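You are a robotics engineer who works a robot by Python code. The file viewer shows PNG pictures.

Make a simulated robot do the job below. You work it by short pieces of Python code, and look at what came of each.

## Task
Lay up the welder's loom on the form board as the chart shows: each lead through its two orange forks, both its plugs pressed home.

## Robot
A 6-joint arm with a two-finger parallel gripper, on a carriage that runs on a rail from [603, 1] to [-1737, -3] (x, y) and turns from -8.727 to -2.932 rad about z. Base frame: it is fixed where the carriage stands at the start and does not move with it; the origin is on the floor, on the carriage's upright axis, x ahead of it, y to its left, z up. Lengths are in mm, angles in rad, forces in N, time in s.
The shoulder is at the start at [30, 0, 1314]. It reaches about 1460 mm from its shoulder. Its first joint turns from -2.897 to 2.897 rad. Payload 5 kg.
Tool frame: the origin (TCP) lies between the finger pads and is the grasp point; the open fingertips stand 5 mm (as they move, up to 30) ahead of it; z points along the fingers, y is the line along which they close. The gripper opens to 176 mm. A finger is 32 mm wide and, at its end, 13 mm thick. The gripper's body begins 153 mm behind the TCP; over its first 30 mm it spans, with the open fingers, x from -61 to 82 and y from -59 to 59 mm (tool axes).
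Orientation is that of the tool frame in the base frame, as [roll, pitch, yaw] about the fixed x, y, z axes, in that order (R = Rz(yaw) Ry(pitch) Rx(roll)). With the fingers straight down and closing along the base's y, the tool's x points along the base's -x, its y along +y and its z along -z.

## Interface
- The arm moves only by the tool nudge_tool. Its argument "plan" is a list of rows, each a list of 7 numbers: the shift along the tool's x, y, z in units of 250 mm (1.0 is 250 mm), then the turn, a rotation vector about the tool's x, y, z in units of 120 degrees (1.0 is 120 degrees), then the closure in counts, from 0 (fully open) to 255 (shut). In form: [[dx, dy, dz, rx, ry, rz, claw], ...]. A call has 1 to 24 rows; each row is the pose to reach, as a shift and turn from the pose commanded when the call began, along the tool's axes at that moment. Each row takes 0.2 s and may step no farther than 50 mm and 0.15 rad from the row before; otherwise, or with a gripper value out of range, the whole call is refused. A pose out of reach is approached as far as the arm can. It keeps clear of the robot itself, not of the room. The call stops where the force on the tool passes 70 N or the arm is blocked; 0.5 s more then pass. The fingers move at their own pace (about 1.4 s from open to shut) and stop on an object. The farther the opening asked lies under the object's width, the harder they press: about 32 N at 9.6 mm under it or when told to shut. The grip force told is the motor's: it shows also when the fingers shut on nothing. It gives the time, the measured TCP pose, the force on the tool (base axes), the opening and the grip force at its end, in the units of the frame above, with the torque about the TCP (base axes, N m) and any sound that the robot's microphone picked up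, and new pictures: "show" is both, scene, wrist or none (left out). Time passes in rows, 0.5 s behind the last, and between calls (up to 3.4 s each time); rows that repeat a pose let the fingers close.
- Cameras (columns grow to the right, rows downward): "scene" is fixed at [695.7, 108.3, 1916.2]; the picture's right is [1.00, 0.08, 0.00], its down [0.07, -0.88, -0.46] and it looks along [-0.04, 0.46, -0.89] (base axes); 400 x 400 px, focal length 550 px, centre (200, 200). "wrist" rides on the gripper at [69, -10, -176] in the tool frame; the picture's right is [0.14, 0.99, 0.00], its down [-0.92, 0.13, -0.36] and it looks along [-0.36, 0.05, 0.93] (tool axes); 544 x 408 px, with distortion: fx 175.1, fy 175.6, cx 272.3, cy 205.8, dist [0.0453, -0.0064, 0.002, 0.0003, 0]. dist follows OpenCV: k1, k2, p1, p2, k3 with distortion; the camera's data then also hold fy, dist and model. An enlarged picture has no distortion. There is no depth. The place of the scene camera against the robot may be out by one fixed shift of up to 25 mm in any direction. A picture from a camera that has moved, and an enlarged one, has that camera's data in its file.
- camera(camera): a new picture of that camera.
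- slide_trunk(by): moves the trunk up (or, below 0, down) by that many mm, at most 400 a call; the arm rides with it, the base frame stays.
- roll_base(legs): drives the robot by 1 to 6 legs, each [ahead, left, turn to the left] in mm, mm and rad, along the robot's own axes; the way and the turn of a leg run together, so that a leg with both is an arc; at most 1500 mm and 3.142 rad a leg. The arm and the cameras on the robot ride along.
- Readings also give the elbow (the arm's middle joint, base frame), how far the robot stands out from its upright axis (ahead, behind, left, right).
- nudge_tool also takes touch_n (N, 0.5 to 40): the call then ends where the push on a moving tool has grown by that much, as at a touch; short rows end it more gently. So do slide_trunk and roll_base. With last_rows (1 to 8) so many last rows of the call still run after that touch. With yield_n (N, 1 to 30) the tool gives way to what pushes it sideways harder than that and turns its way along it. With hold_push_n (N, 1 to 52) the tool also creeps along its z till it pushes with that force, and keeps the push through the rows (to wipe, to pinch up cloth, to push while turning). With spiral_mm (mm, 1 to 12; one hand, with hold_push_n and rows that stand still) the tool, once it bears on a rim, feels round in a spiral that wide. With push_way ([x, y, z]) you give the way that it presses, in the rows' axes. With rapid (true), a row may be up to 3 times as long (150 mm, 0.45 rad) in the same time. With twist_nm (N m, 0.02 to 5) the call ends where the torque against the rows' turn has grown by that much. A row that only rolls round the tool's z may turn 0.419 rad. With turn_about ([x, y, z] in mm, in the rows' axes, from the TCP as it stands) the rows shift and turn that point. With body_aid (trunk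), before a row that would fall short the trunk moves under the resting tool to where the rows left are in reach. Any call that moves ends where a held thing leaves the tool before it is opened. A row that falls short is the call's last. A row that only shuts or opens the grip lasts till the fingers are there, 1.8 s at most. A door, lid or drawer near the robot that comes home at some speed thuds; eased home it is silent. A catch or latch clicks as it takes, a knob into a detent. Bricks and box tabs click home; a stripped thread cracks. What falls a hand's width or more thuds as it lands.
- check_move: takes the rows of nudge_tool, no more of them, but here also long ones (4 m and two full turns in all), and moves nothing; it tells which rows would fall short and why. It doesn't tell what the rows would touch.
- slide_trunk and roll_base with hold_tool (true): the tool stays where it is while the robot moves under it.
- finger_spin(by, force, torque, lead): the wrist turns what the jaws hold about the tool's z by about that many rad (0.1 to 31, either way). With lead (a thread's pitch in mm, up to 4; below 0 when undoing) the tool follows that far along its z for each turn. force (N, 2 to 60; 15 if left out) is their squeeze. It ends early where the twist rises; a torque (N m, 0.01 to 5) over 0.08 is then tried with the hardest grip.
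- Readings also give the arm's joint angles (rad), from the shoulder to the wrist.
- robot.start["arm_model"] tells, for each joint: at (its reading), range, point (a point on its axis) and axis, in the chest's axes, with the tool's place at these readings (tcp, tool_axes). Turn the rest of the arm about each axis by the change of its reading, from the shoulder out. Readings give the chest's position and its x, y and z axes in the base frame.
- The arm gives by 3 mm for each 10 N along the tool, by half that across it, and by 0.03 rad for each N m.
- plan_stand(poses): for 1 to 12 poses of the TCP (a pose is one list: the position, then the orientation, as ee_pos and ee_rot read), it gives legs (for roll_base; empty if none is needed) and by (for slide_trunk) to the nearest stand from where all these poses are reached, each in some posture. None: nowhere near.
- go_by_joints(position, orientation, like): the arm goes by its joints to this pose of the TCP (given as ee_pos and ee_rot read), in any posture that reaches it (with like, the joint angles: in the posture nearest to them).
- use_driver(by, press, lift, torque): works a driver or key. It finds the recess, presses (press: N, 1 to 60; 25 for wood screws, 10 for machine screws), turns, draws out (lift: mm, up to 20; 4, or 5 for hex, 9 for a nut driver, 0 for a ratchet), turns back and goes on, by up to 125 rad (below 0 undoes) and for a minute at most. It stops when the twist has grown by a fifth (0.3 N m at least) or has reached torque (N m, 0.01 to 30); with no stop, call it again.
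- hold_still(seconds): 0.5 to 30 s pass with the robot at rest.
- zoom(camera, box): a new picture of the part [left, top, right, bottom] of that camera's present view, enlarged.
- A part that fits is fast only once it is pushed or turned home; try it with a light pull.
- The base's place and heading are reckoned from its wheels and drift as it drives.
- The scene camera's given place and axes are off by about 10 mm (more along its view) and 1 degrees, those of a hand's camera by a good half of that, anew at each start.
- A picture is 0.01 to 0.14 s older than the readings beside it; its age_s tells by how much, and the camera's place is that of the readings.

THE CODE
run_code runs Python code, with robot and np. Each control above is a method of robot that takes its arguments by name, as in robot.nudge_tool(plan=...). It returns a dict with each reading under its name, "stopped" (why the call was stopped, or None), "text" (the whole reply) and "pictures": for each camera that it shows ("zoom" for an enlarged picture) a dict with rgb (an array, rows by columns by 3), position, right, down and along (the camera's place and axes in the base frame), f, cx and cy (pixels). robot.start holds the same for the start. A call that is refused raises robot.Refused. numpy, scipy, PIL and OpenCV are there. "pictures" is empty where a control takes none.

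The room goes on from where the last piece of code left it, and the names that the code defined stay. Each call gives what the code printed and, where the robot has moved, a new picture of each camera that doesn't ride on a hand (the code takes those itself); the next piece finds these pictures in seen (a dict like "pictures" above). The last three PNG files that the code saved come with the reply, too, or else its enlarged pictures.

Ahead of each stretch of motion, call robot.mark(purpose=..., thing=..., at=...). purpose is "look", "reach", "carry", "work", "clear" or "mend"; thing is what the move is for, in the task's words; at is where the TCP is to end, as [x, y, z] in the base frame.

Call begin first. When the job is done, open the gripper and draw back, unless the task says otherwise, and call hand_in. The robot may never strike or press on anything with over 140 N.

Request:
begin()

```text
The code runs in /workdir/runs/start0.
time_s: 0.0
ee_pos: [683.0, -38.0, 1169.4]
ee_rot: [-3.141, 0.001, -3.141]
force: [-0.4, -0.5, 0.5]
wrist_torque: [0.01, 0.04, -0.01]
width: 176.0
grip_force: 0.1
joint angles: [0.059, 0.497, 0.0, 2.039, 0.0, 0.606, -0.058]
elbow: [381.3, -23.4, 1862.5]
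trunk travel left (down, up): [-281.0, 69.0]
robot x, y, heading: [2.2, -0.7, -0.001]
stands out: [833.0, 1967.0, 392.0, 247.0]
chest position: [0.3, -1.1, 1313.8]
chest axes: [[1.0, 0.0, 0.0], [0.0, 1.0, 0.0], [0.0, 0.0, 1.0]]
at 0 s; pictures: scene
```

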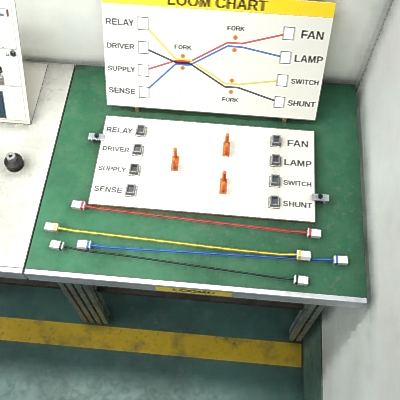

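```python
from PIL import Image
import json
print({k:v for k,v in robot.start.items() if k not in('pictures',)})
p=robot.start['pictures']
for k,v in p.items(): print(k,{a:b for a,b in v.items() if a!='rgb'})
def save(pic,name,scale=1):
    im=Image.fromarray(pic['rgb'])
    if scale!=1: im=im.resize((int(im.width*scale),int(im.height*scale)),Image.LANCZOS)
    im.save(name)
z=robot.zoom(camera='scene',box=[90,0,350,130]); print(z['text']); save(z['pictures']['zoom'],'chart.png')
z=robot.zoom(camera='scene',box=[80,100,340,230]); save(z['pictures']['zoom'],'board.png')
w=robot.camera(camera='wrist'); print(w['text']); print({a:b for a,b in w['pictures']['wrist'].items() if a!='rgb'}); save(w['pictures']['wrist'],'w.png',2)
```

```text
{'stopped': None, 'text': 'time_s: 0.0\nee_pos: [683.0, -38.0, 1169.4]\nee_rot: [-3.141, 0.001, -3.141]\nforce: [-0.4, -0.5, 0.5]\nwrist_torque: [0.01, 0.04, -0.01]\nwidth: 176.0\ngrip_force: 0.1\njoint angles: [0.059, 0.497, 0.0, 2.039, 0.0, 0.606, -0.058]\nelbow: [381.3, -23.4, 1862.5]\ntrunk travel left (down, up): [-281.0, 69.0]\nrobot x, y, heading: [2.2, -0.7, -0.001]\nstands out: [833.0, 1967.0, 392.0, 247.0]\nchest position: [0.3, -1.1, 1313.8]\nchest axes: [[1.0, 0.0, 0.0], [0.0, 1.0, 0.0], [0.0, 0.0, 1.0]]', 'time_s': 0.0, 'ee_pos': [683.0, -38.0, 1169.4], 'ee_rot': [-3.141, 0.001, -3.141], 'force': [-0.4, -0.5, 0.5], 'wrist_torque': [0.01, 0.04, -0.01], 'width': 176.0, 'grip_force': 0.1, 'joint angles': [0.059, 0.497, 0.0, 2.039, 0.0, 0.606, -0.058], 'elbow': [381.3, -23.4, 1862.5], 'trunk travel left (down, up)': [-281.0, 69.0], 'robot x, y, heading': [2.2, -0.7, -0.001], 'stands out': [833.0, 1967.0, 392.0, 247.0], 'chest position': [0.3, -1.1, 1313.8], 'chest axes': [[1.0, 0.0, 0.0], [0.0, 1.0, 0.0], [0.0, 0.0, 1.0]], 'arm_model':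 {'at': [0.05847, 0.49742, 0.0, 2.03802, -0.00017, 0.60633, -0.05829], 'range': [[-2.86234, 2.86234], [-1.46608, 2.05949], [0.0, 0.0], [0.03491, 2.56563], [-2.86234, 2.86234], [-2.00713, 2.00713], [-3.00197, 3.00197]], 'point': [[30.0, 0.0, -178.0], [30.0, 0.0, 0.0], [122.8, -5.4, 171.3], [378.9, -20.4, 549.4], [501.4, -27.6, 451.4], [683.4, -38.3, 188.5], [683.3, -38.3, 118.5]], 'axis': [[0.0, 0.0, -1.0], [0.0585, 0.9983, 0.0], [0.0, 0.0, 0.0], [0.0585, 0.9983, 0.0], [0.5688, -0.0333, -0.8218], [0.0583, 0.9983, -0.0001], [-0.0001, -0.0001, -1.0]], 'slides': [False, False, False, False, False, False, False], 'tcp': [683.3, -38.3, -144.5], 'tool_axes': [[-1.0, 0.0, 0.0001], [0.0, 1.0, -0.0001], [-0.0001, -0.0001, -1.0]]}}
scene {'position': array([ 695.7,  108.3, 1916.2]), 'right': array([0.9966, 0.0826, 0.    ]), 'down': array([ 0.0732, -0.8824, -0.4647]), 'along': array([-0.0384,  0.4631, -0.8855]), 'f': 549.5, 'cx': 200.0, 'cy': 200.0, 'age_s': 0.119}
wrist {'position': array([ 614.1,  -47.7, 1345.7]), 'right': array([-0.1393,  0.9902, -0.0015]), 'down': array([0.9232, 0.1305, 0.3616]), 'along': array([ 0.3582,  0.049 , -0.9324]), 'f': 175.1, 'cx': 272.3, 'cy': 205.8, 'fy': 175.6, 'dist': array([ 0.0453, -0.0064,  0.002 ,  0.0003,  0.    ]), 'model': 'radial', 'age_s': 0.11}
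1.54 times; it has an f, cx and cy of its own
taken
{'position': array([ 614.1,  -47.7, 1345.7]), 'right': array([-0.1393,  0.9902, -0.0015]), 'down': array([0.9232, 0.1305, 0.3616]), 'along': array([ 0.3582,  0.049 , -0.9324]), 'f': 175.1, 'cx': 272.3, 'cy': 205.8, 'fy': 175.6, 'dist': array([ 0.0453, -0.0064,  0.002 ,  0.0003,  0.    ]), 'model': 'radial', 'age_s': 0.11}
at 0 s; pictures: chart.png, board.png, w.png
```

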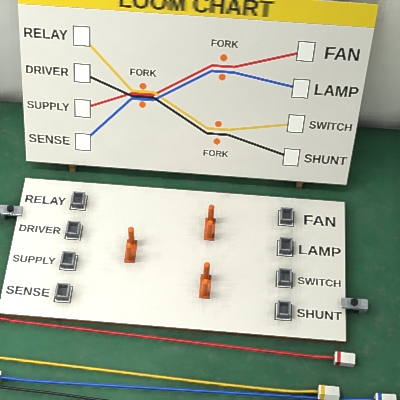

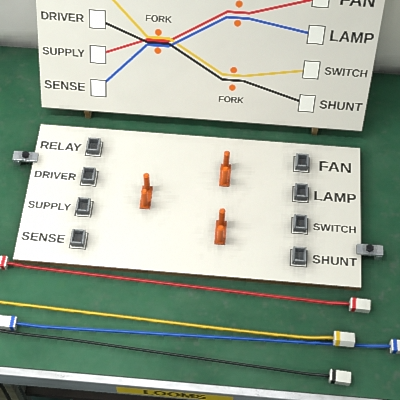

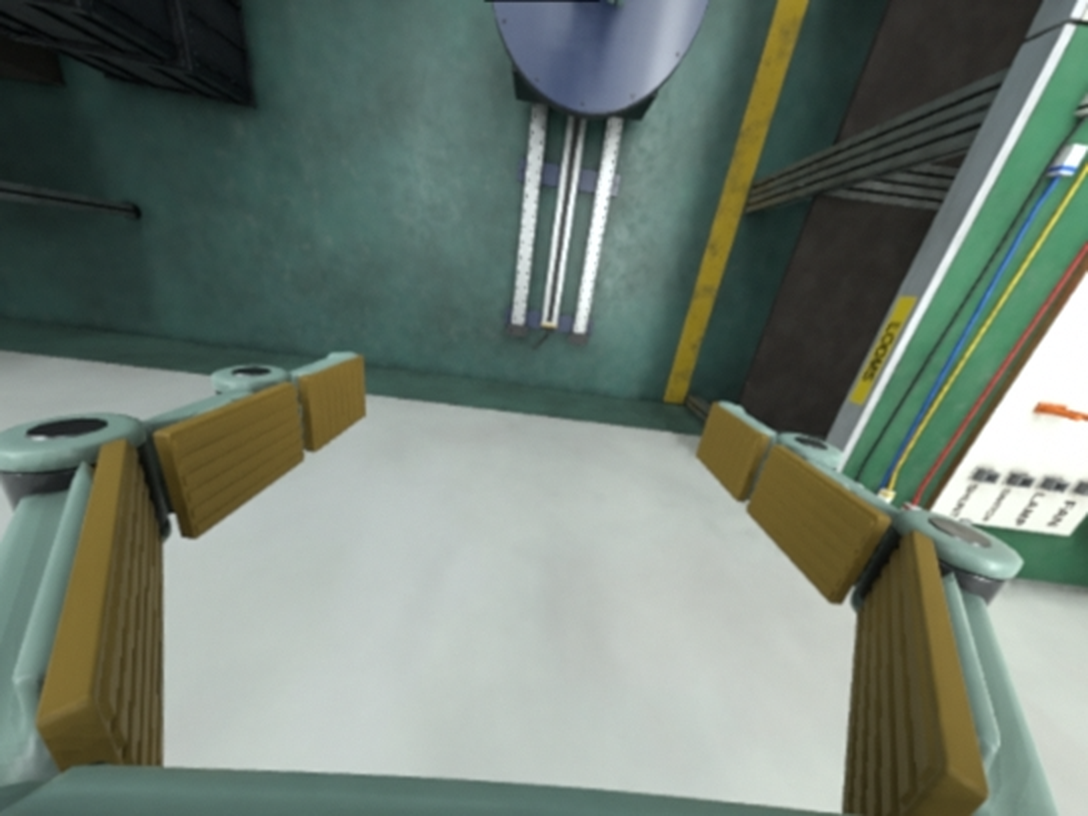

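```python
def zm(box,name,cam='scene',scale=2):
    z=robot.zoom(camera=cam,box=box)['pictures']['zoom']; save(z,name,scale); return z
z1=zm([110,120,190,200],'a.png'); z2=zm([210,125,295,210],'b.png'); z3=zm([35,190,105,260],'c.png')
print({a:b for a,b in z1.items() if a!='rgb'},z1['rgb'].shape)
```

```text
{'position': array([ 695.7,  108.3, 1916.2]), 'right': array([0.9966, 0.0826, 0.    ]), 'down': array([ 0.0732, -0.8824, -0.4647]), 'along': array([-0.0384,  0.4631, -0.8855]), 'f': 2747.5, 'cx': 450.0, 'cy': 400.0, 'age_s': 0.119} (400, 400, 3)
at 0 s; pictures: a.png, b.png, c.png
```

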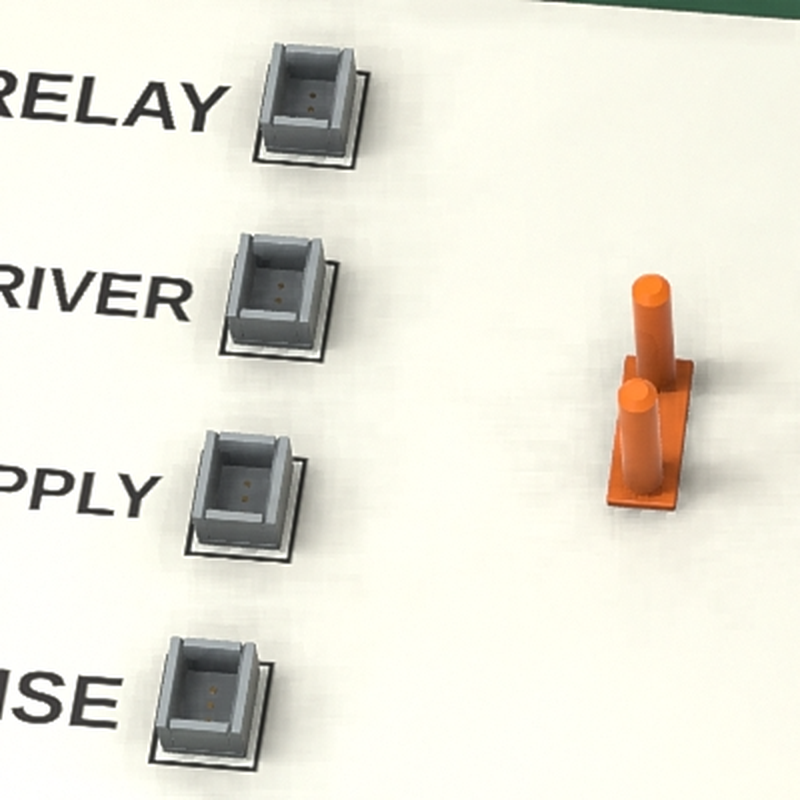

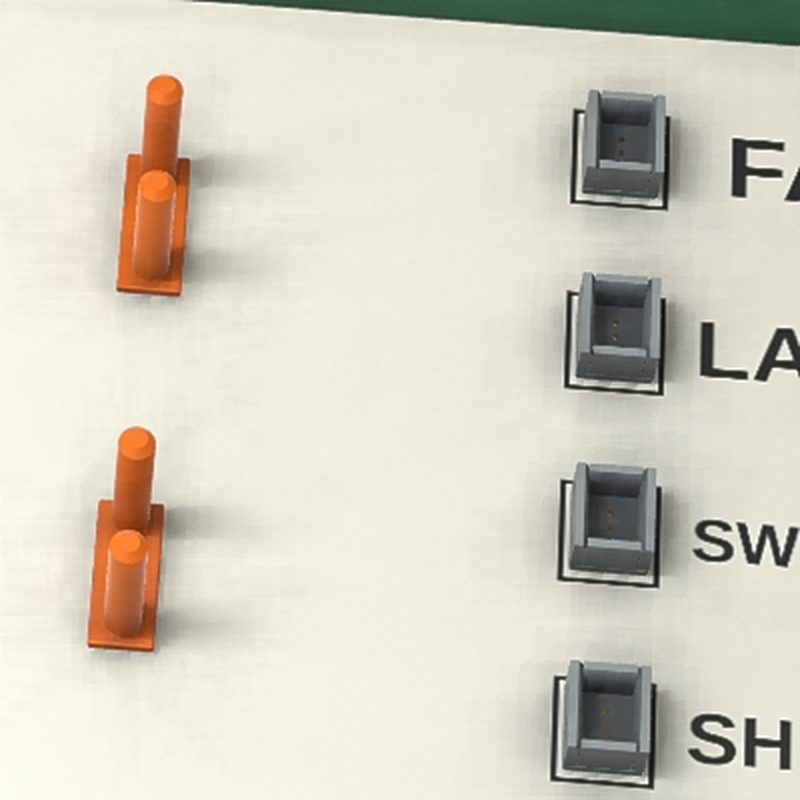

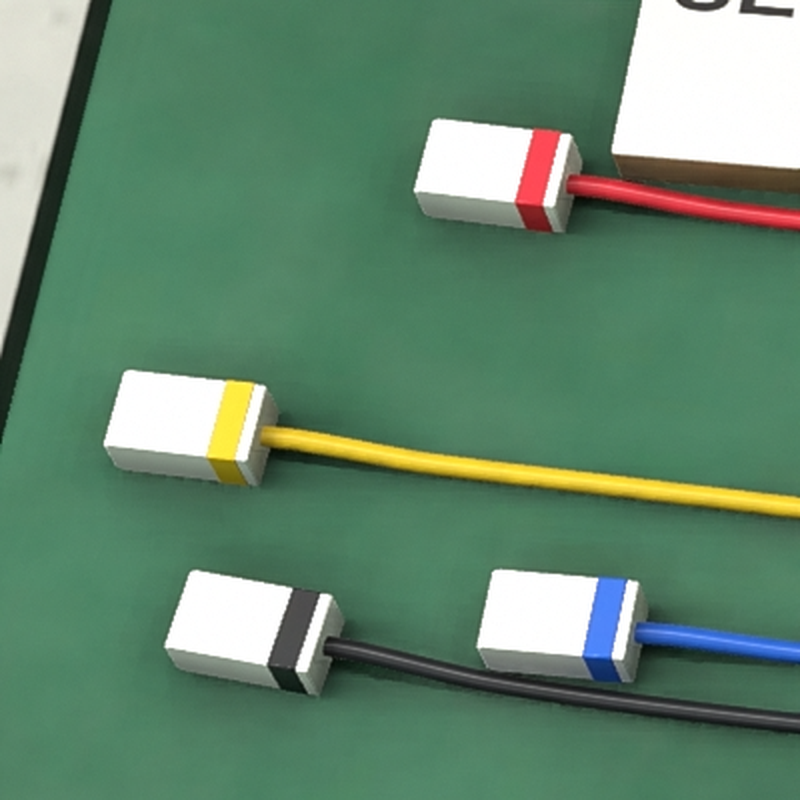

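```python
z4=zm([285,220,355,290],'a.png'); z5=zm([255,170,295,210],'b.png'); z6=zm([40,215,80,255],'c.png')
```

```text
at 0 s; pictures: a.png, b.png, c.png
```

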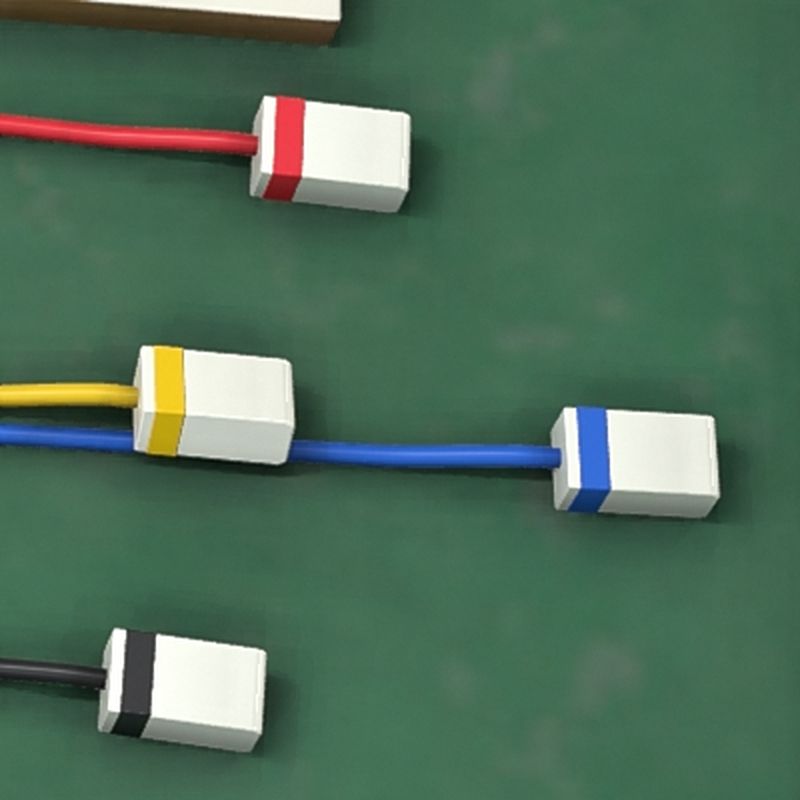

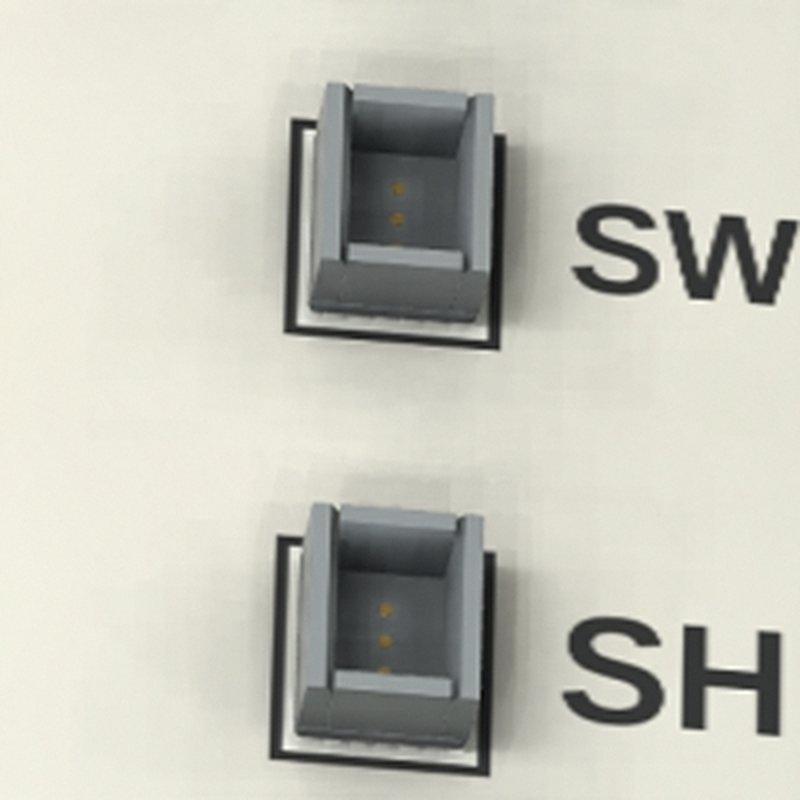

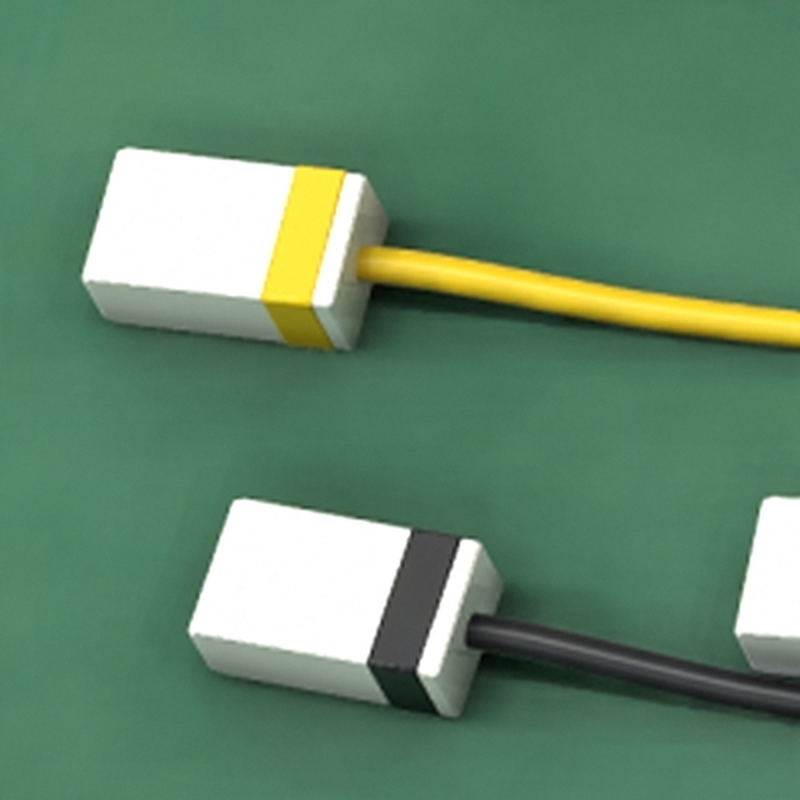

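```python
w0=robot.camera(camera='wrist')['pictures']['wrist']
wz1=zm([444,180,544,280],'a.png','wrist'); wz2=zm([484,40,544,120],'b.png','wrist')
for z in (wz1,wz2): print({a:b for a,b in z.items() if a!='rgb'},z['rgb'].shape)
s0=robot.camera(camera='scene')['pictures']['scene']; save(s0,'c.png',3)
```

```text
{'position': array([ 614.1,  -47.7, 1345.7]), 'right': array([-0.1393,  0.9902, -0.0015]), 'down': array([0.9232, 0.1305, 0.3616]), 'along': array([ 0.3582,  0.049 , -0.9324]), 'f': 749.4, 'cx': -576.5, 'cy': 107.3, 'age_s': 0.11} (410, 544, 3)
{'position': array([ 614.1,  -47.7, 1345.7]), 'right': array([-0.1393,  0.9902, -0.0015]), 'down': array([0.9232, 0.1305, 0.3616]), 'along': array([ 0.3582,  0.049 , -0.9324]), 'f': 952.6, 'cx': -880.1, 'cy': 848.9, 'age_s': 0.11} (410, 544, 3)
at 0 s; pictures: a.png, b.png, c.png
```

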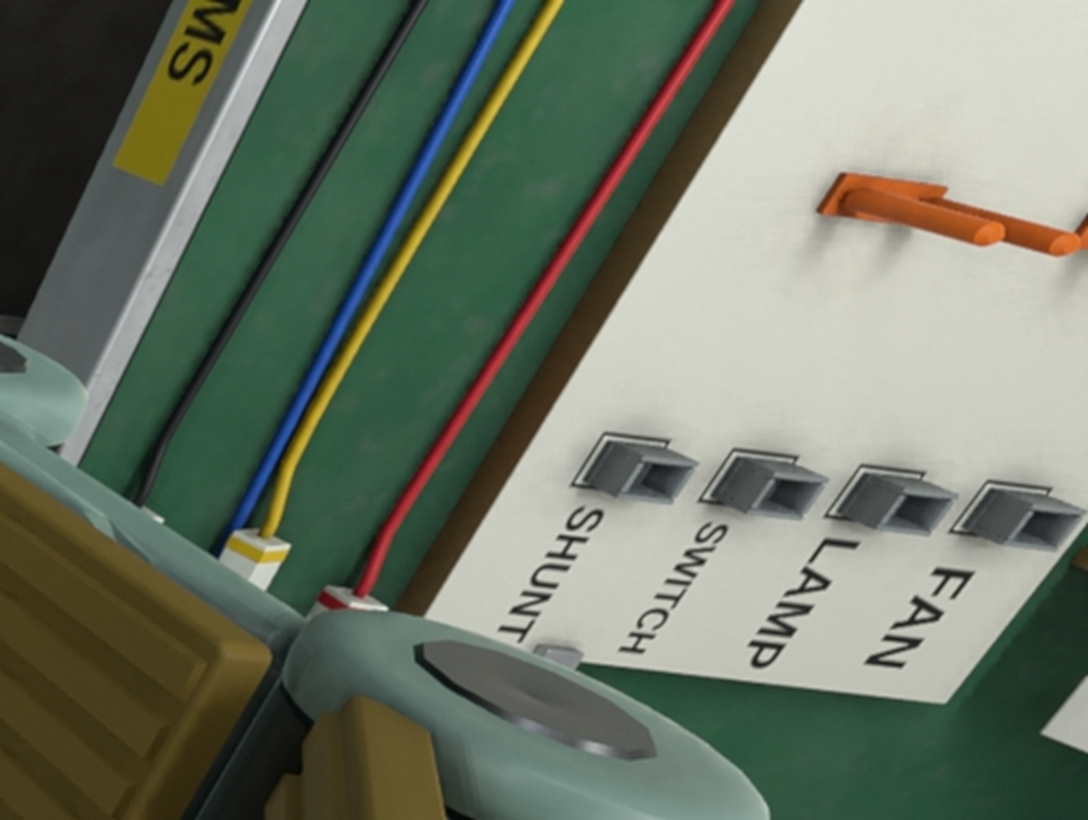

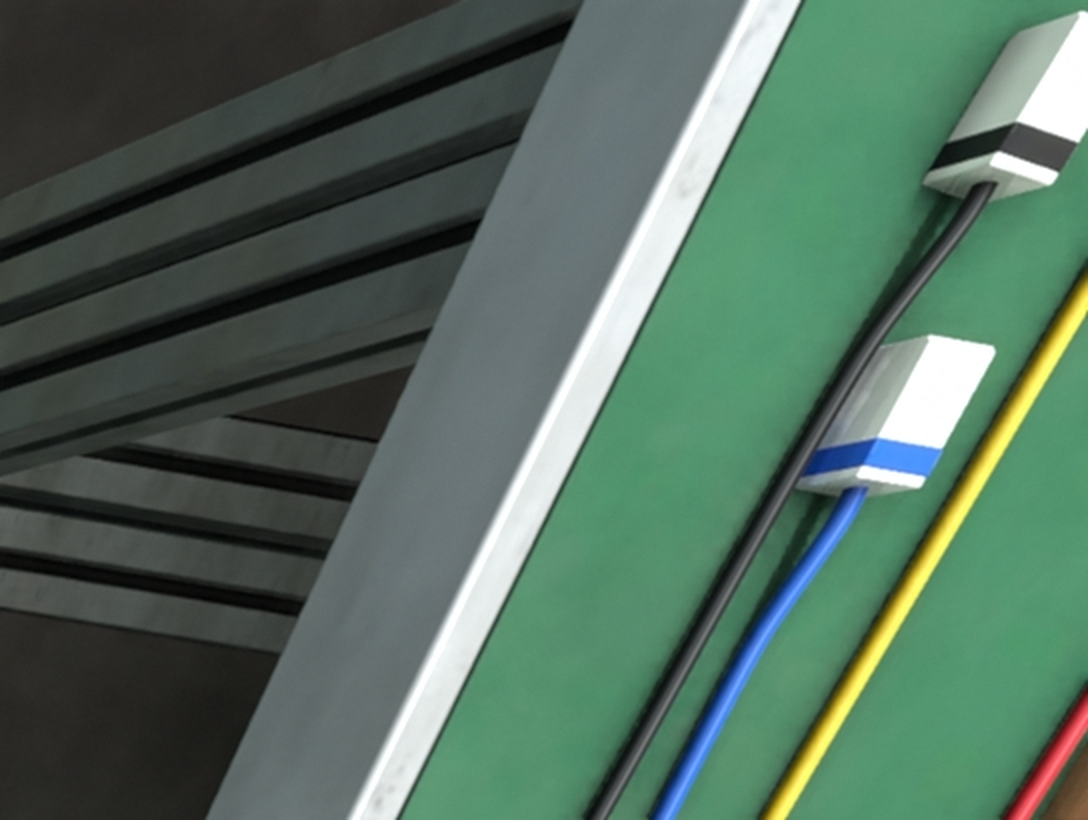

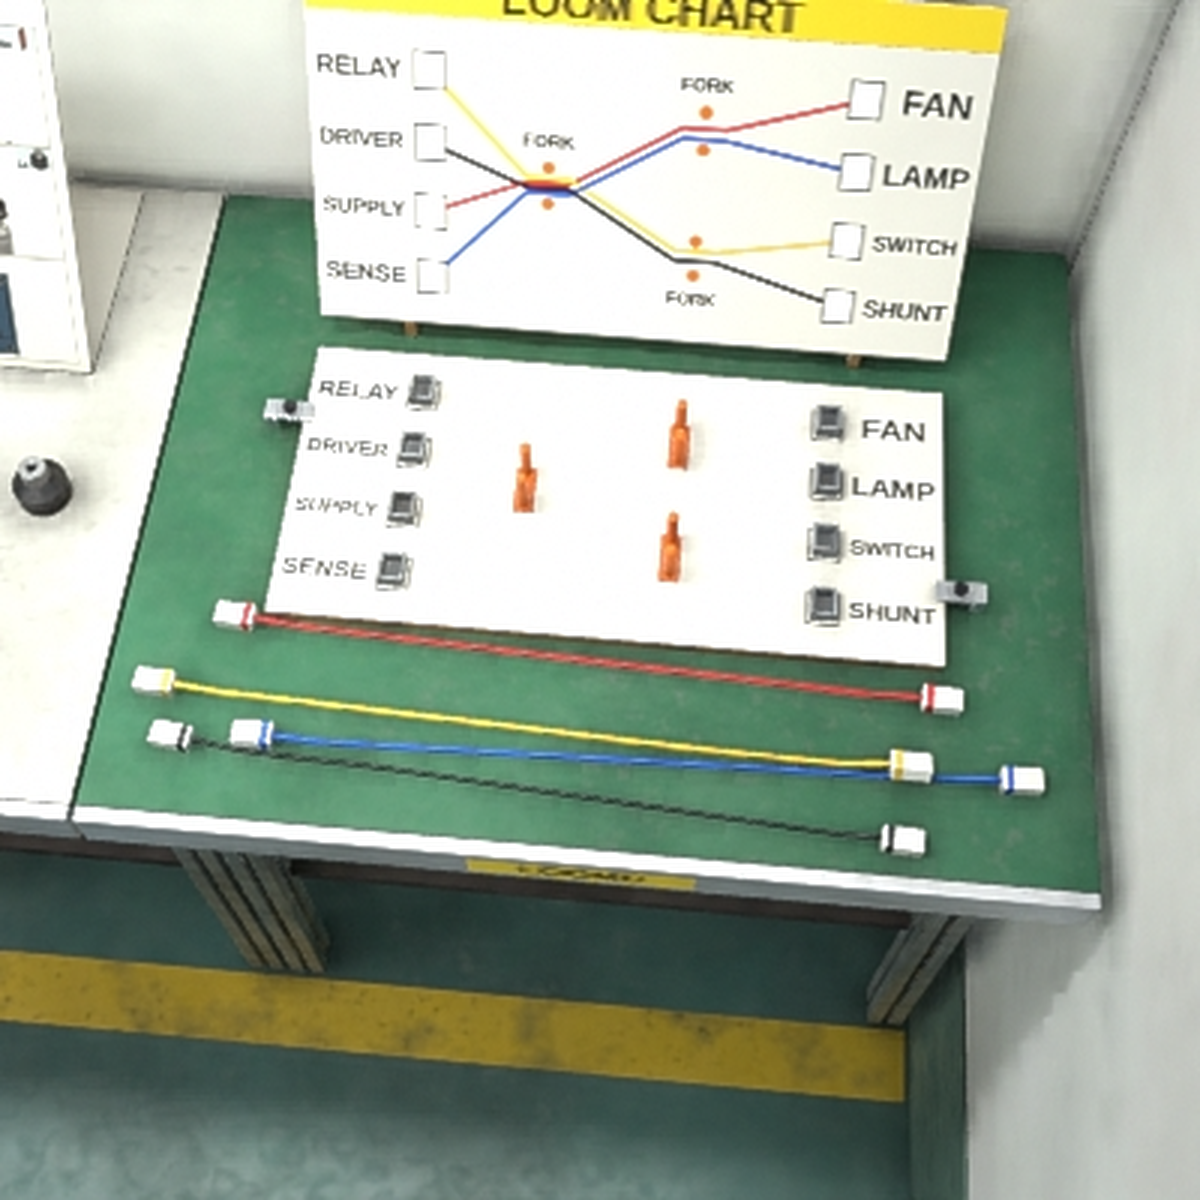

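```python
import cv2
from scipy.spatial.transform import Rotation as Rot
np.set_printoptions(precision=2,suppress=True,linewidth=160)
def ray(pic,u,v,s=1):
    u=u/s;v=v/s
    if 'dist' in pic and pic['dist'] is not None and np.any(pic['dist']):
        K=np.array([[pic['f'],0,pic['cx']],[0,pic.get('fy',pic['f']),pic['cy']],[0,0,1]])
        x,y=cv2.undistortPoints(np.array([[[u,v]]],float),K,np.array(pic['dist']))[0,0]
    else: x=(u-pic['cx'])/pic['f']; y=(v-pic['cy'])/pic['f']
    d=pic['along']+x*pic['right']+y*pic['down']
    return np.array(pic['position'],float),d/np.linalg.norm(d)
def onz(pic,u,v,z,s=1):
    o,d=ray(pic,u,v,s); return o+d*(z-o[2])/d[2]
def tri(*rays):
    A=np.zeros((3,3));b=np.zeros(3)
    for o,d in rays:
        M=np.eye(3)-np.outer(d,d);A+=M;b+=M@o
    p=np.linalg.solve(A,b)
    return p,[round(float(np.linalg.norm(np.cross(p-o,d))),1) for o,d in rays]
def proj(pic,P,s=1):
    q=np.array(P,float)-pic['position']; z=q@pic['along']
    return np.array([pic['cx']+pic['f']*(q@pic['right'])/z,pic['cy']+pic['f']*(q@pic['down'])/z])*s
print('shunt outline FL',tri(ray(z2,552,779,2),ray(wz1,606,433,2)))
print('shunt outline FR',tri(ray(z2,654,786,2),ray(wz1,572,486,2)))
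print('switch outline FR',tri(ray(z2,659,586,2),ray(wz1,700,502,2)))
print('lamp outline FR',tri(ray(z2,663,394,2),ray(wz1,828,516,2)))
print('fan outline FR',tri(ray(z2,668,208,2),ray(wz1,951,531,2)))
print('fork tip front',tri(ray(z2,128,546,2),ray(wz1,990,234,2)))
print('fork tip back',tri(ray(z2,137,442,2),ray(wz1,1064,243,2)))
print('board corner BR',tri(ray(s0,942,394,3),ray(wz1,946,703,2)))
print('blue L top corner nose front',tri(ray(z3,478,637,2),ray(wz2,930,336,2)))
print('blue L top corner nose back',tri(ray(z3,495,570,2),ray(wz2,995,346,2)))
print('blue L cable',tri(ray(z3,637,633,2),ray(wz2,856,490,2)))
print('black L cable',tri(ray(z3,327,646,2),ray(wz2,985,185,2)))
print('yellow R cable',tri(ray(z4,138,397,2),ray(wz1,268,536,2)))
print('red R cable',tri(ray(z4,256,145,2),ray(wz1,364,594,2)))
```

```text
shunt outline FL (array([803.26, 666.62, 834.38]), [2.0, 2.0])
shunt outline FR (array([827.14, 666.71, 834.36]), [2.0, 2.0])
switch outline FR (array([827.22, 720.73, 834.19]), [1.7, 1.7])
lamp outline FR (array([826.84, 774.96, 833.78]), [1.1, 1.1])
fan outline FR (array([827.3 , 830.38, 832.08]), [0.9, 0.9])
fork tip front (array([699.77, 700.05, 871.89]), [1.5, 1.5])
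fork tip back (array([699.8 , 728.92, 870.71]), [1.2, 1.2])
board corner BR (array([904.9 , 881.34, 832.62]), [0.7, 0.7])
blue L top corner nose front (array([393.58, 548.43, 820.46]), [1.0, 1.0])
blue L top corner nose back (array([394.82, 561.  , 823.51]), [0.8, 0.8])
blue L cable (array([423.43, 552.15, 819.35]), [1.4, 1.4])
black L cable (array([364.46, 545.38, 817.66]), [0.8, 0.8])
yellow R cable (array([865.82, 560.22, 833.95]), [1.9, 1.9])
red R cable (array([887.93, 614.54, 831.69]), [1.5, 1.5])
at 0 s; pictures: none, as the robot has not moved
```

```python
zb=833
for n,uv in dict(FL=(265,608),FR=(944,664),BR=(942,394),BL=(319,347)).items(): print('board',n,onz(s0,*uv,zb,3))
for n,uv in dict(FL=(78,808),FR=(1098,897),BR=(1068,257),BL=(227,197)).items(): print('table',n,onz(s0,*uv,820,3))
for n,uv in dict(L=(410,335),R=(852,366)).items(): print('chart foot',n,onz(s0,*uv,820,3))
for n,uv in dict(L=(322,315),R=(946,360)).items(): print('chart low corner',n,onz(s0,*uv,835,3))
print('outline switch',[onz(z5,*uv,zb,2) for uv in [(291,118),(506,134),(500,350),(284,333)]])
print('socket base front',[onz(z5,*uv,zb,2) for uv in [(309,309),(476,321)]])
for h in (14,16,18,20): print(h,'socket top',[onz(z5,*uv,zb+h,2) for uv in [(328,82),(493,95),(488,271),(321,259)]])
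for n,uv in dict(RELAY=[(254,160),(354,168)],DRIVER=[(220,353),(323,361)],SUPPLY=[(186,553),(290,561)],SENSE=[(150,762),(256,770)]).items(): print(n,[onz(z1,*q,zb,2) for q in uv])
print('fork0 base',[onz(z1,*q,zb,2) for q in [(608,503),(675,509),(693,362),(626,357)]])
print('fork up base',[onz(z2,*q,zb,2) for q in [(117,292),(181,296),(190,159),(128,155)]])
print('fork lo base',[onz(z2,*q,zb,2) for q in [(89,647),(154,651),(164,505),(99,501)]])
print('plug black R top',[onz(z4,*q,832,2) for q in [(113,629),(266,650),(262,722),(109,700)]])
print('plug yellow L top',[onz(z6,*q,832,2) for q in [(118,147),(364,175),(332,308),(82,280)]], 'bottom',[onz(z6,*q,820,2) for q in [(103,320),(353,350)]])
for n,a,b in [('red',(233,614),(943,699)),('yellow',(153,680),(911,766)),('blue',(251,733),(1023,780)),('black',(169,735),(903,840))]:
    A=onz(s0,*a,826,3);B=onz(s0,*b,826,3);print(n,A,B,np.linalg.norm(A-B))
```

```text
board FL [402.17 647.65 833.  ]
board FR [902.39 643.08 833.  ]
board BR [904.12 881.34 833.  ]
board BL [403.66 885.85 833.  ]
table FL [295.44 486.35 820.  ]
table FR [1007.69  480.49  820.  ]
table BR [1014.35 1039.6   820.  ]
table BL [ 295.52 1045.77  820.  ]
chart foot L [472.58 913.32 820.  ]
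chart foot R [834.21 912.16 820.  ]
chart low corner L [401.46 916.32 835.  ]
chart low corner R [907.38 913.28 835.  ]
outline switch [array([801.54, 749.69, 833.  ]), array([825.98, 749.6 , 833.  ]), array([825.73, 721.38, 833.  ]), array([801.42, 721.56, 833.  ])]
socket base front [array([804.16, 724.9 , 833.  ]), array([822.97, 724.9 , 833.  ])]
14 socket top [array([804.21, 746.43, 847.  ]), array([822.76, 746.27, 847.  ]), array([822.56, 723.44, 847.  ]), array([803.95, 723.44, 847.  ])]
16 socket top [array([804.01, 745.24, 849.  ]), array([822.52, 745.08, 849.  ]), array([822.32, 722.29, 849.  ]), array([803.74, 722.29, 849.  ])]
18 socket top [array([803.8 , 744.05, 851.  ]), array([822.29, 743.88, 851.  ]), array([822.08, 721.14, 851.  ]), array([803.54, 721.14, 851.  ])]
20 socket top [array([803.6 , 742.85, 853.  ]), array([822.05, 742.69, 853.  ]), array([821.85, 719.99, 853.  ]), array([803.34, 719.99, 853.  ])]
RELAY [array([481.91, 832.92, 833.  ]), array([505.83, 832.62, 833.  ])]
DRIVER [array([481.43, 778.72, 833.  ]), array([505.59, 778.52, 833.  ])]
SUPPLY [array([481.24, 724.72, 833.  ]), array([505.15, 724.59, 833.  ])]
SENSE [array([480.94, 670.51, 833.  ]), array([504.81, 670.46, 833.  ])]
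fork0 base [array([575.7 , 745.85, 833.  ]), array([591.16, 745.53, 833.  ]), array([591.3 , 785.35, 833.  ]), array([575.64, 785.42, 833.  ])]
fork up base [array([691.16, 794.08, 833.  ]), array([706.97, 794.22, 833.  ]), array([706.87, 834.78, 833.  ]), array([691.32, 834.69, 833.  ])]
fork lo base [array([690.86, 694.14, 833.  ]), array([706.34, 694.34, 833.  ]), array([706.33, 734.51, 833.  ]), array([690.62, 734.32, 833.  ])]
plug black R top [array([859.86, 516.02, 832.  ]), array([887.57, 514.28, 832.  ]), array([886.73, 500.49, 832.  ]), array([859.18, 502.38, 832.  ])]
plug yellow L top [array([318.19, 592.67, 832.  ]), array([345.61, 591.56, 832.  ]), array([345.38, 575.59, 832.  ]), array([317.69, 576.63, 832.  ])] bottom [array([316.82, 577.27, 820.  ]), array([344.81, 575.98, 820.  ])]
red [377.45 644.2  826.  ] [902.61 618.3  826.  ] 525.80070541592
yellow [329.42 585.99 826.  ] [879.28 564.15 826.  ] 550.2872263332056
blue [408.11 550.55 826.  ] [958.07 560.04 826.  ] 550.0422142132783
black [349.87 544.17 826.  ] [873.48 508.41 826.  ] 524.8320859973284
at 0 s; pictures: none, as the robot has not moved
```

```python
import time
print('floor/wall',onz(s0,905,1100,0,3),onz(s0,905,1030,0,3),'skirt top',onz(s0,968,1100,100,3))
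print('wrist floor/wall',onz(w0,688,404,0,2),onz(w0,400,368,0,2),onz(w0,100,330,0,2))
# chart: top right corner lies at the x of its low corner
o,d=ray(s0,1007,9,3); print('chart top right',o+d*(907.4-o[0])/d[0])
o,d=ray(s0,305,5,3); print('chart left high',o+d*(401.5-o[0])/d[0])
print('thing on left table',onz(s0,42,490,830,3), 'left stand', onz(s0,92,372,820,3))
wz3=zm([480,225,530,255],'a.png','wrist'); wz4=zm([130,165,200,235],'b.png','wrist'); wz5=zm([340,190,410,260],'c.png','wrist')
print(wz3['f'],wz4['f'],wz5['f'])
```

```text
floor/wall [1009.68  501.73    0.  ] [1009.92  580.76    0.  ] skirt top [1060.69  486.78  100.  ]
wrist floor/wall [1016.65  593.85    0.  ] [1029.18 -561.82    0.  ] [ 1039.61 -1611.57     0.  ]
chart top right [ 907.4  1041.7  1077.26]
chart left high [ 401.5  1036.05 1047.77]
thing on left table [211.87 736.28 830.  ] left stand [220.99 855.39 820.  ]
2148.1 1036.2 1038.6
at 0 s; pictures: a.png, b.png, c.png
```

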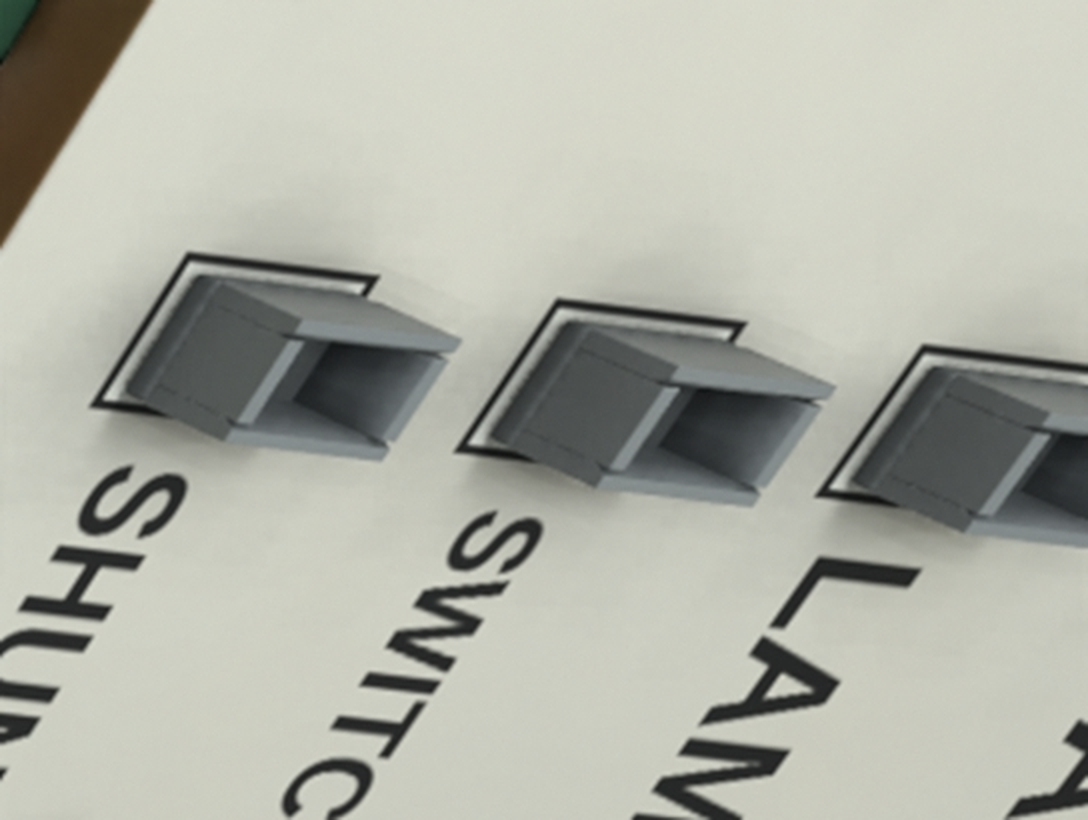

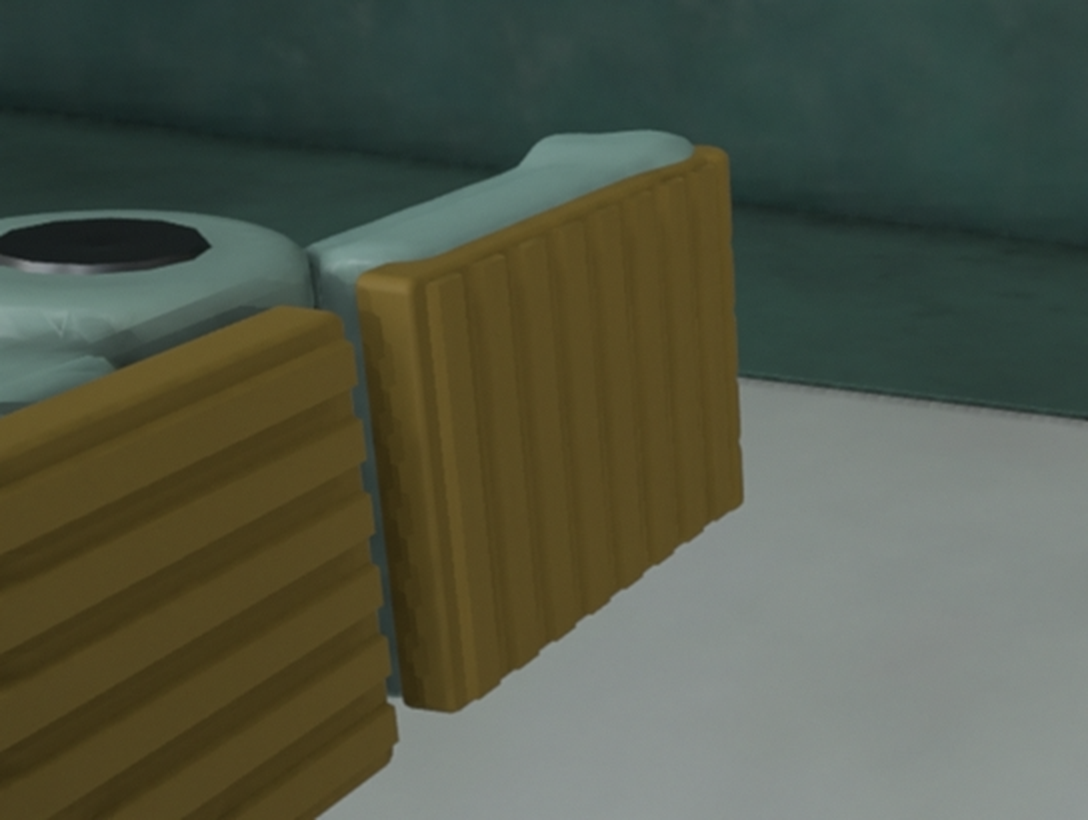

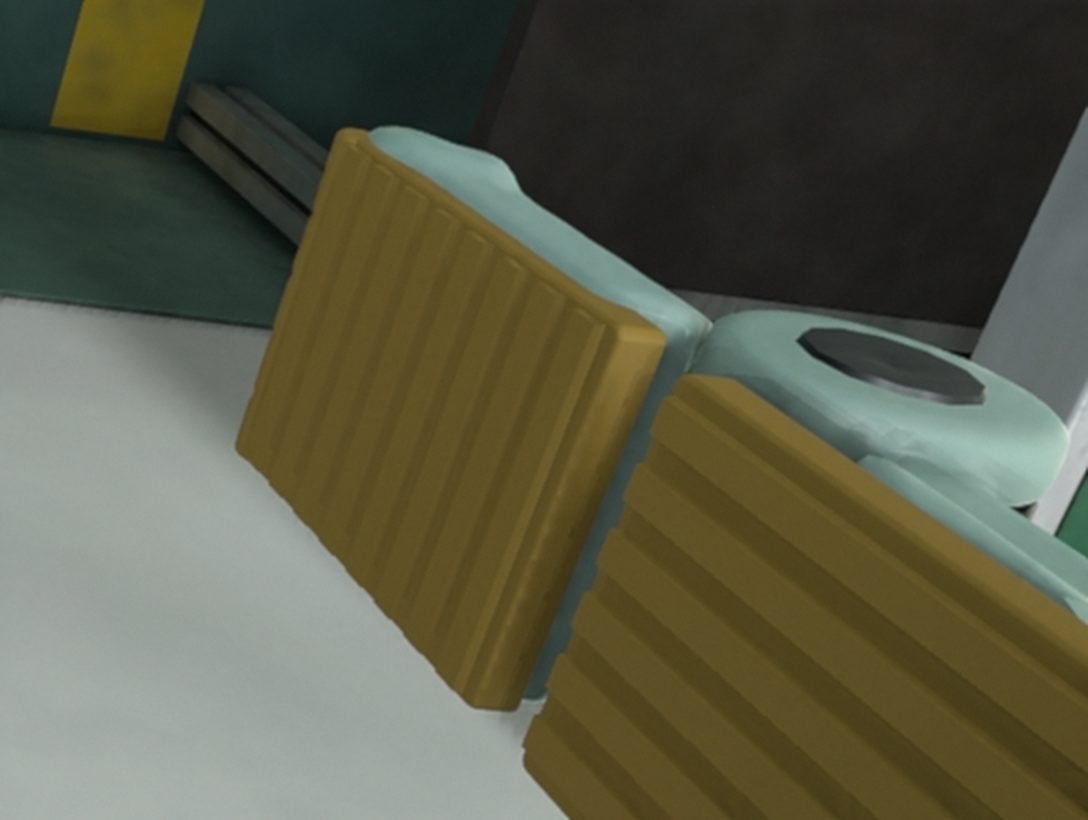

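```python
ST=robot.start
def Rm(rpy): return Rot.from_euler('xyz',rpy).as_matrix()
R0=Rm(ST['ee_rot']);P0=np.array(ST['ee_pos'])
def toolray(pic,u,v,P,R,s=2):
    o,d=ray(pic,u,v,s); return R.T@(o-P),R.T@d
for pic,uv,y in [(wz4,(730,150),-88),(wz4,(744,503),-88),(wz4,(415,280),-88),(wz4,(455,712),-88),(wz5,(337,131),88),(wz5,(236,448),88),(wz5,(615,325),88),(wz5,(475,706),88)]:
    o,d=toolray(pic,*uv,P0,R0); print(o+d*(y-o[1])/d[1])
print('outline',[onz(wz3,*q,833,2) for q in [(556,298),(747,322),(456,452)]])
b=onz(wz3,567,322,833,2); b2=onz(wz3,490,440,833,2); print(b,b2)
for h in (10,12,13,14): print(h,[onz(wz3,*q,833+h,2) for q in [(677,371),(836,387),(754,505),(597,486)]])
print('base plate top',[onz(wz3,584,330,833+h,2) for h in (1,2,3)])
def Rlean(phi,yaw=0):
    # phi>0: fingers point to +x ; camera on the -x side
    return Rot.from_euler('z',yaw).as_matrix()@Rot.from_euler('y',-phi).as_matrix()@np.diag([-1.,1,-1])
def row(P,R,Pc,Rc,claw):
    return list(Rc.T@(np.array(P)-Pc)/250)+list(Rot.from_matrix(Rc.T@R).as_rotvec()/np.radians(120))+[claw]
Rz180=np.diag([-1.,-1,1])
tests=[('L grasp',[400,644,860],Rlean(-np.pi/4)),('L sock',[480,738,880],Rlean(np.pi/4)),('relay',[480,847,880],Rlean(np.pi/4)),('R grasp under',[940,560,850],Rlean(np.pi/4)),('fan',[800,843,880],Rlean(np.pi/4)),('high',[450,760,1200],Rlean(np.pi/4))]
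for n,P,R in tests:
    c=robot.check_move(plan=[row(P,R,P0,R0,0)]); print(n,c['text'])
print(c.keys())
```

```text
[ 22.53 -88.   -14.22]
[ -7.71 -88.   -14.53]
[ 23.17 -88.   -54.34]
[ -6.39 -88.   -54.77]
[18.19 88.    2.11]
[-14.34  88.     1.45]
[ 19.24  88.   -41.91]
[-12.48  88.   -43.04]
outline [array([804.75, 719.87, 833.  ]), array([804.57, 747.77, 833.  ]), array([829.15, 720.51, 833.  ])]
[808.   723.55 833.  ] [826.71 724.03 833.  ]
10 [array([809.12, 727.52, 843.  ]), array([808.42, 750.11, 843.  ]), array([827.03, 750.4 , 843.  ]), array([827.23, 727.54, 843.  ])]
12 [array([808.34, 724.44, 845.  ]), array([807.64, 746.94, 845.  ]), array([826.18, 747.22, 845.  ]), array([826.39, 724.45, 845.  ])]
13 [array([807.96, 722.89, 846.  ]), array([807.26, 745.35, 846.  ]), array([825.76, 745.63, 846.  ]), array([825.96, 722.91, 846.  ])]
14 [array([807.57, 721.35, 847.  ]), array([806.87, 743.76, 847.  ]), array([825.33, 744.05, 847.  ]), array([825.54, 721.37, 847.  ])]
base plate top [array([808.45, 725.06, 834.  ]), array([808.07, 723.55, 835.  ]), array([807.69, 722.04, 836.  ])]
L grasp every row is in reach
L sock every row is in reach
relay every row is in reach
R grasp under every row is in reach
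fan every row is in reach
high would fall short: row 1 (row 1: the arm would meet the robot's body; short by 456.0 mm and 0.436 rad; another posture of the arm reaches the last pose; with body_aid the robot looks for a place from which the rows are in reach)
dict_keys(['stopped', 'text', 'would fall short', 'pictures'])
at 0 s; pictures: scene
```

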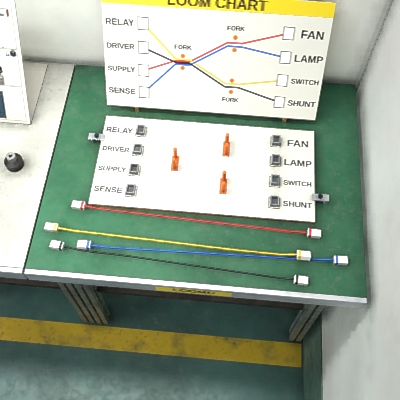

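```python
AM=ST['arm_model']; q0=np.array(AM['at']); AX=np.array(AM['axis']); PT=np.array(AM['point']); RNG=np.array(AM['range'])
CH0=np.array(ST['chest position']); TA=np.array(AM['tool_axes']).T; TC=np.array(AM['tcp'])
def fk(q,ch=None,full=False):
    ch=CH0 if ch is None else np.array(ch)
    R=np.eye(3);t=np.zeros(3);pts=[];axs=[]
    for i in range(7):
        pts.append(R@PT[i]+t+ch);axs.append(R@AX[i])
        if i==2: continue
        Ri=Rot.from_rotvec(AX[i]/np.linalg.norm(AX[i])*(q[i]-q0[i])).as_matrix()
        t=R@(PT[i]-Ri@PT[i])+t;R=R@Ri
    P=R@TC+t+ch
    return (P,R@TA,np.array(pts),np.array(axs)) if full else (P,R@TA)
def ik(P,R,q,ch=None):
    q=np.array(q,float)
    for it in range(100):
        p,r,pts,axs=fk(q,ch,True)
        e=np.r_[(np.array(P)-p)/300,Rot.from_matrix(R@r.T).as_rotvec()]
        if np.linalg.norm(e)<1e-4:break
        J=np.array([np.r_[np.cross(axs[i],p-pts[i])/300,axs[i]] for i in range(7)]).T
        dq=J.T@np.linalg.solve(J@J.T+1e-4*np.eye(6),e); q+=dq*min(1,0.2/np.abs(dq).max())
    return q,np.linalg.norm(e)
from scipy.spatial.transform import Slerp
def track(way,q,ch=None,n=15,verbose=True):
    P,R=fk(q,ch);mn=9
    for name,P1,R1 in way:
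        rv=Rot.from_matrix(R1@R.T).as_rotvec(); lo=q.copy();hi=q.copy()
        for s in np.linspace(0,1,n+1)[1:]:
            q,e=ik(P+(np.array(P1)-P)*s,Rot.from_rotvec(rv*s).as_matrix()@R,q,ch); lo=np.minimum(lo,q);hi=np.maximum(hi,q)
        P,R=np.array(P1,float),R1
        if verbose: print(f'{name:10s}',q,'q5 range %.2f %.2f'%(lo[5],hi[5]),'err %.3f'%e,'LIMIT' if (np.any(lo<RNG[:,0]-1e-6) or np.any(hi>RNG[:,1]+1e-6)) else '', 'elbow',fk(q,ch,True)[2][3].round())
    return q
a=np.pi/4
def roll(R,t): return R@Rot.from_euler('z',t).as_matrix()
way=[('Lgrasp',[400,644,860],Rlean(-a)),('Lsock',[480,738,880],Rlean(a)),('relay',[480,847,880],Rlean(a)),('high',[450,760,1200],Rlean(a)),('Rgrasp u',[940,560,850],Rlean(a)),('r1',[900,600,900],roll(Rlean(a),1.57)),('r2',[800,843,880],roll(Rlean(a),3.14))]
track(way,q0)
way[-2:]=[('r1',[900,600,900],roll(Rlean(a),-1.57)),('r2',[800,843,880],roll(Rlean(a),-3.14))]
track(way,q0)
```

```text
Lgrasp     [-0.82  1.23  0.    1.43  0.6   1.16  0.38] q5 range 0.61 1.16 err 0.000  elbow [ 459.  456. 1491.]
Lsock      [-1.29  1.12  0.    1.76 -1.58  0.75  2.76] q5 range 0.34 1.16 err 0.000  elbow [ 198.  579. 1558.]
relay      [-1.32  1.19  0.    1.48 -1.33  0.78  2.46] q5 range 0.75 0.78 err 0.000  elbow [ 182.  600. 1513.]
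high       [-1.33  0.71  0.    1.77 -1.15  0.85  2.22] q5 range 0.78 0.85 err 0.000  elbow [ 138.  443. 1778.]
Rgrasp u   [-0.69  1.23  0.    1.45 -1.94  0.51  2.51] q5 range 0.51 0.85 err 0.000  elbow [ 513.  400. 1487.]
r1         [-0.76  1.16  0.    1.49 -1.82  0.53  4.02] q5 range 0.51 0.53 err 0.000 LIMIT elbow [ 476.  421. 1530.]
r2         [-1.01  1.33  0.    1.05 -1.23  0.69  5.12] q5 range 0.53 0.69 err 0.000 LIMIT elbow [ 373.  541. 1425.]
Lgrasp     [-0.82  1.23  0.    1.43  0.6   1.16  0.38] q5 range 0.61 1.16 err 0.000  elbow [ 459.  456. 1491.]
Lsock      [-1.29  1.12  0.    1.76 -1.58  0.75  2.76] q5 range 0.34 1.16 err 0.000  elbow [ 198.  579. 1558.]
relay      [-1.32  1.19  0.    1.48 -1.33  0.78  2.46] q5 range 0.75 0.78 err 0.000  elbow [ 182.  600. 1513.]
high       [-1.33  0.71  0.    1.77 -1.15  0.85  2.22] q5 range 0.78 0.85 err 0.000  elbow [ 138.  443. 1778.]
Rgrasp u   [-0.69  1.23  0.    1.45 -1.94  0.51  2.51] q5 range 0.51 0.85 err 0.000  elbow [ 513.  400. 1487.]
r1         [-0.76  1.16  0.    1.49 -1.82  0.53  0.88] q5 range 0.51 0.53 err 0.000  elbow [ 476.  421. 1530.]
r2         [-1.01  1.33  0.    1.05 -1.23  0.69 -1.16] q5 range 0.53 0.69 err 0.000  elbow [ 373.  541. 1425.]
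at 0 s; pictures: none, as the robot has not moved
```

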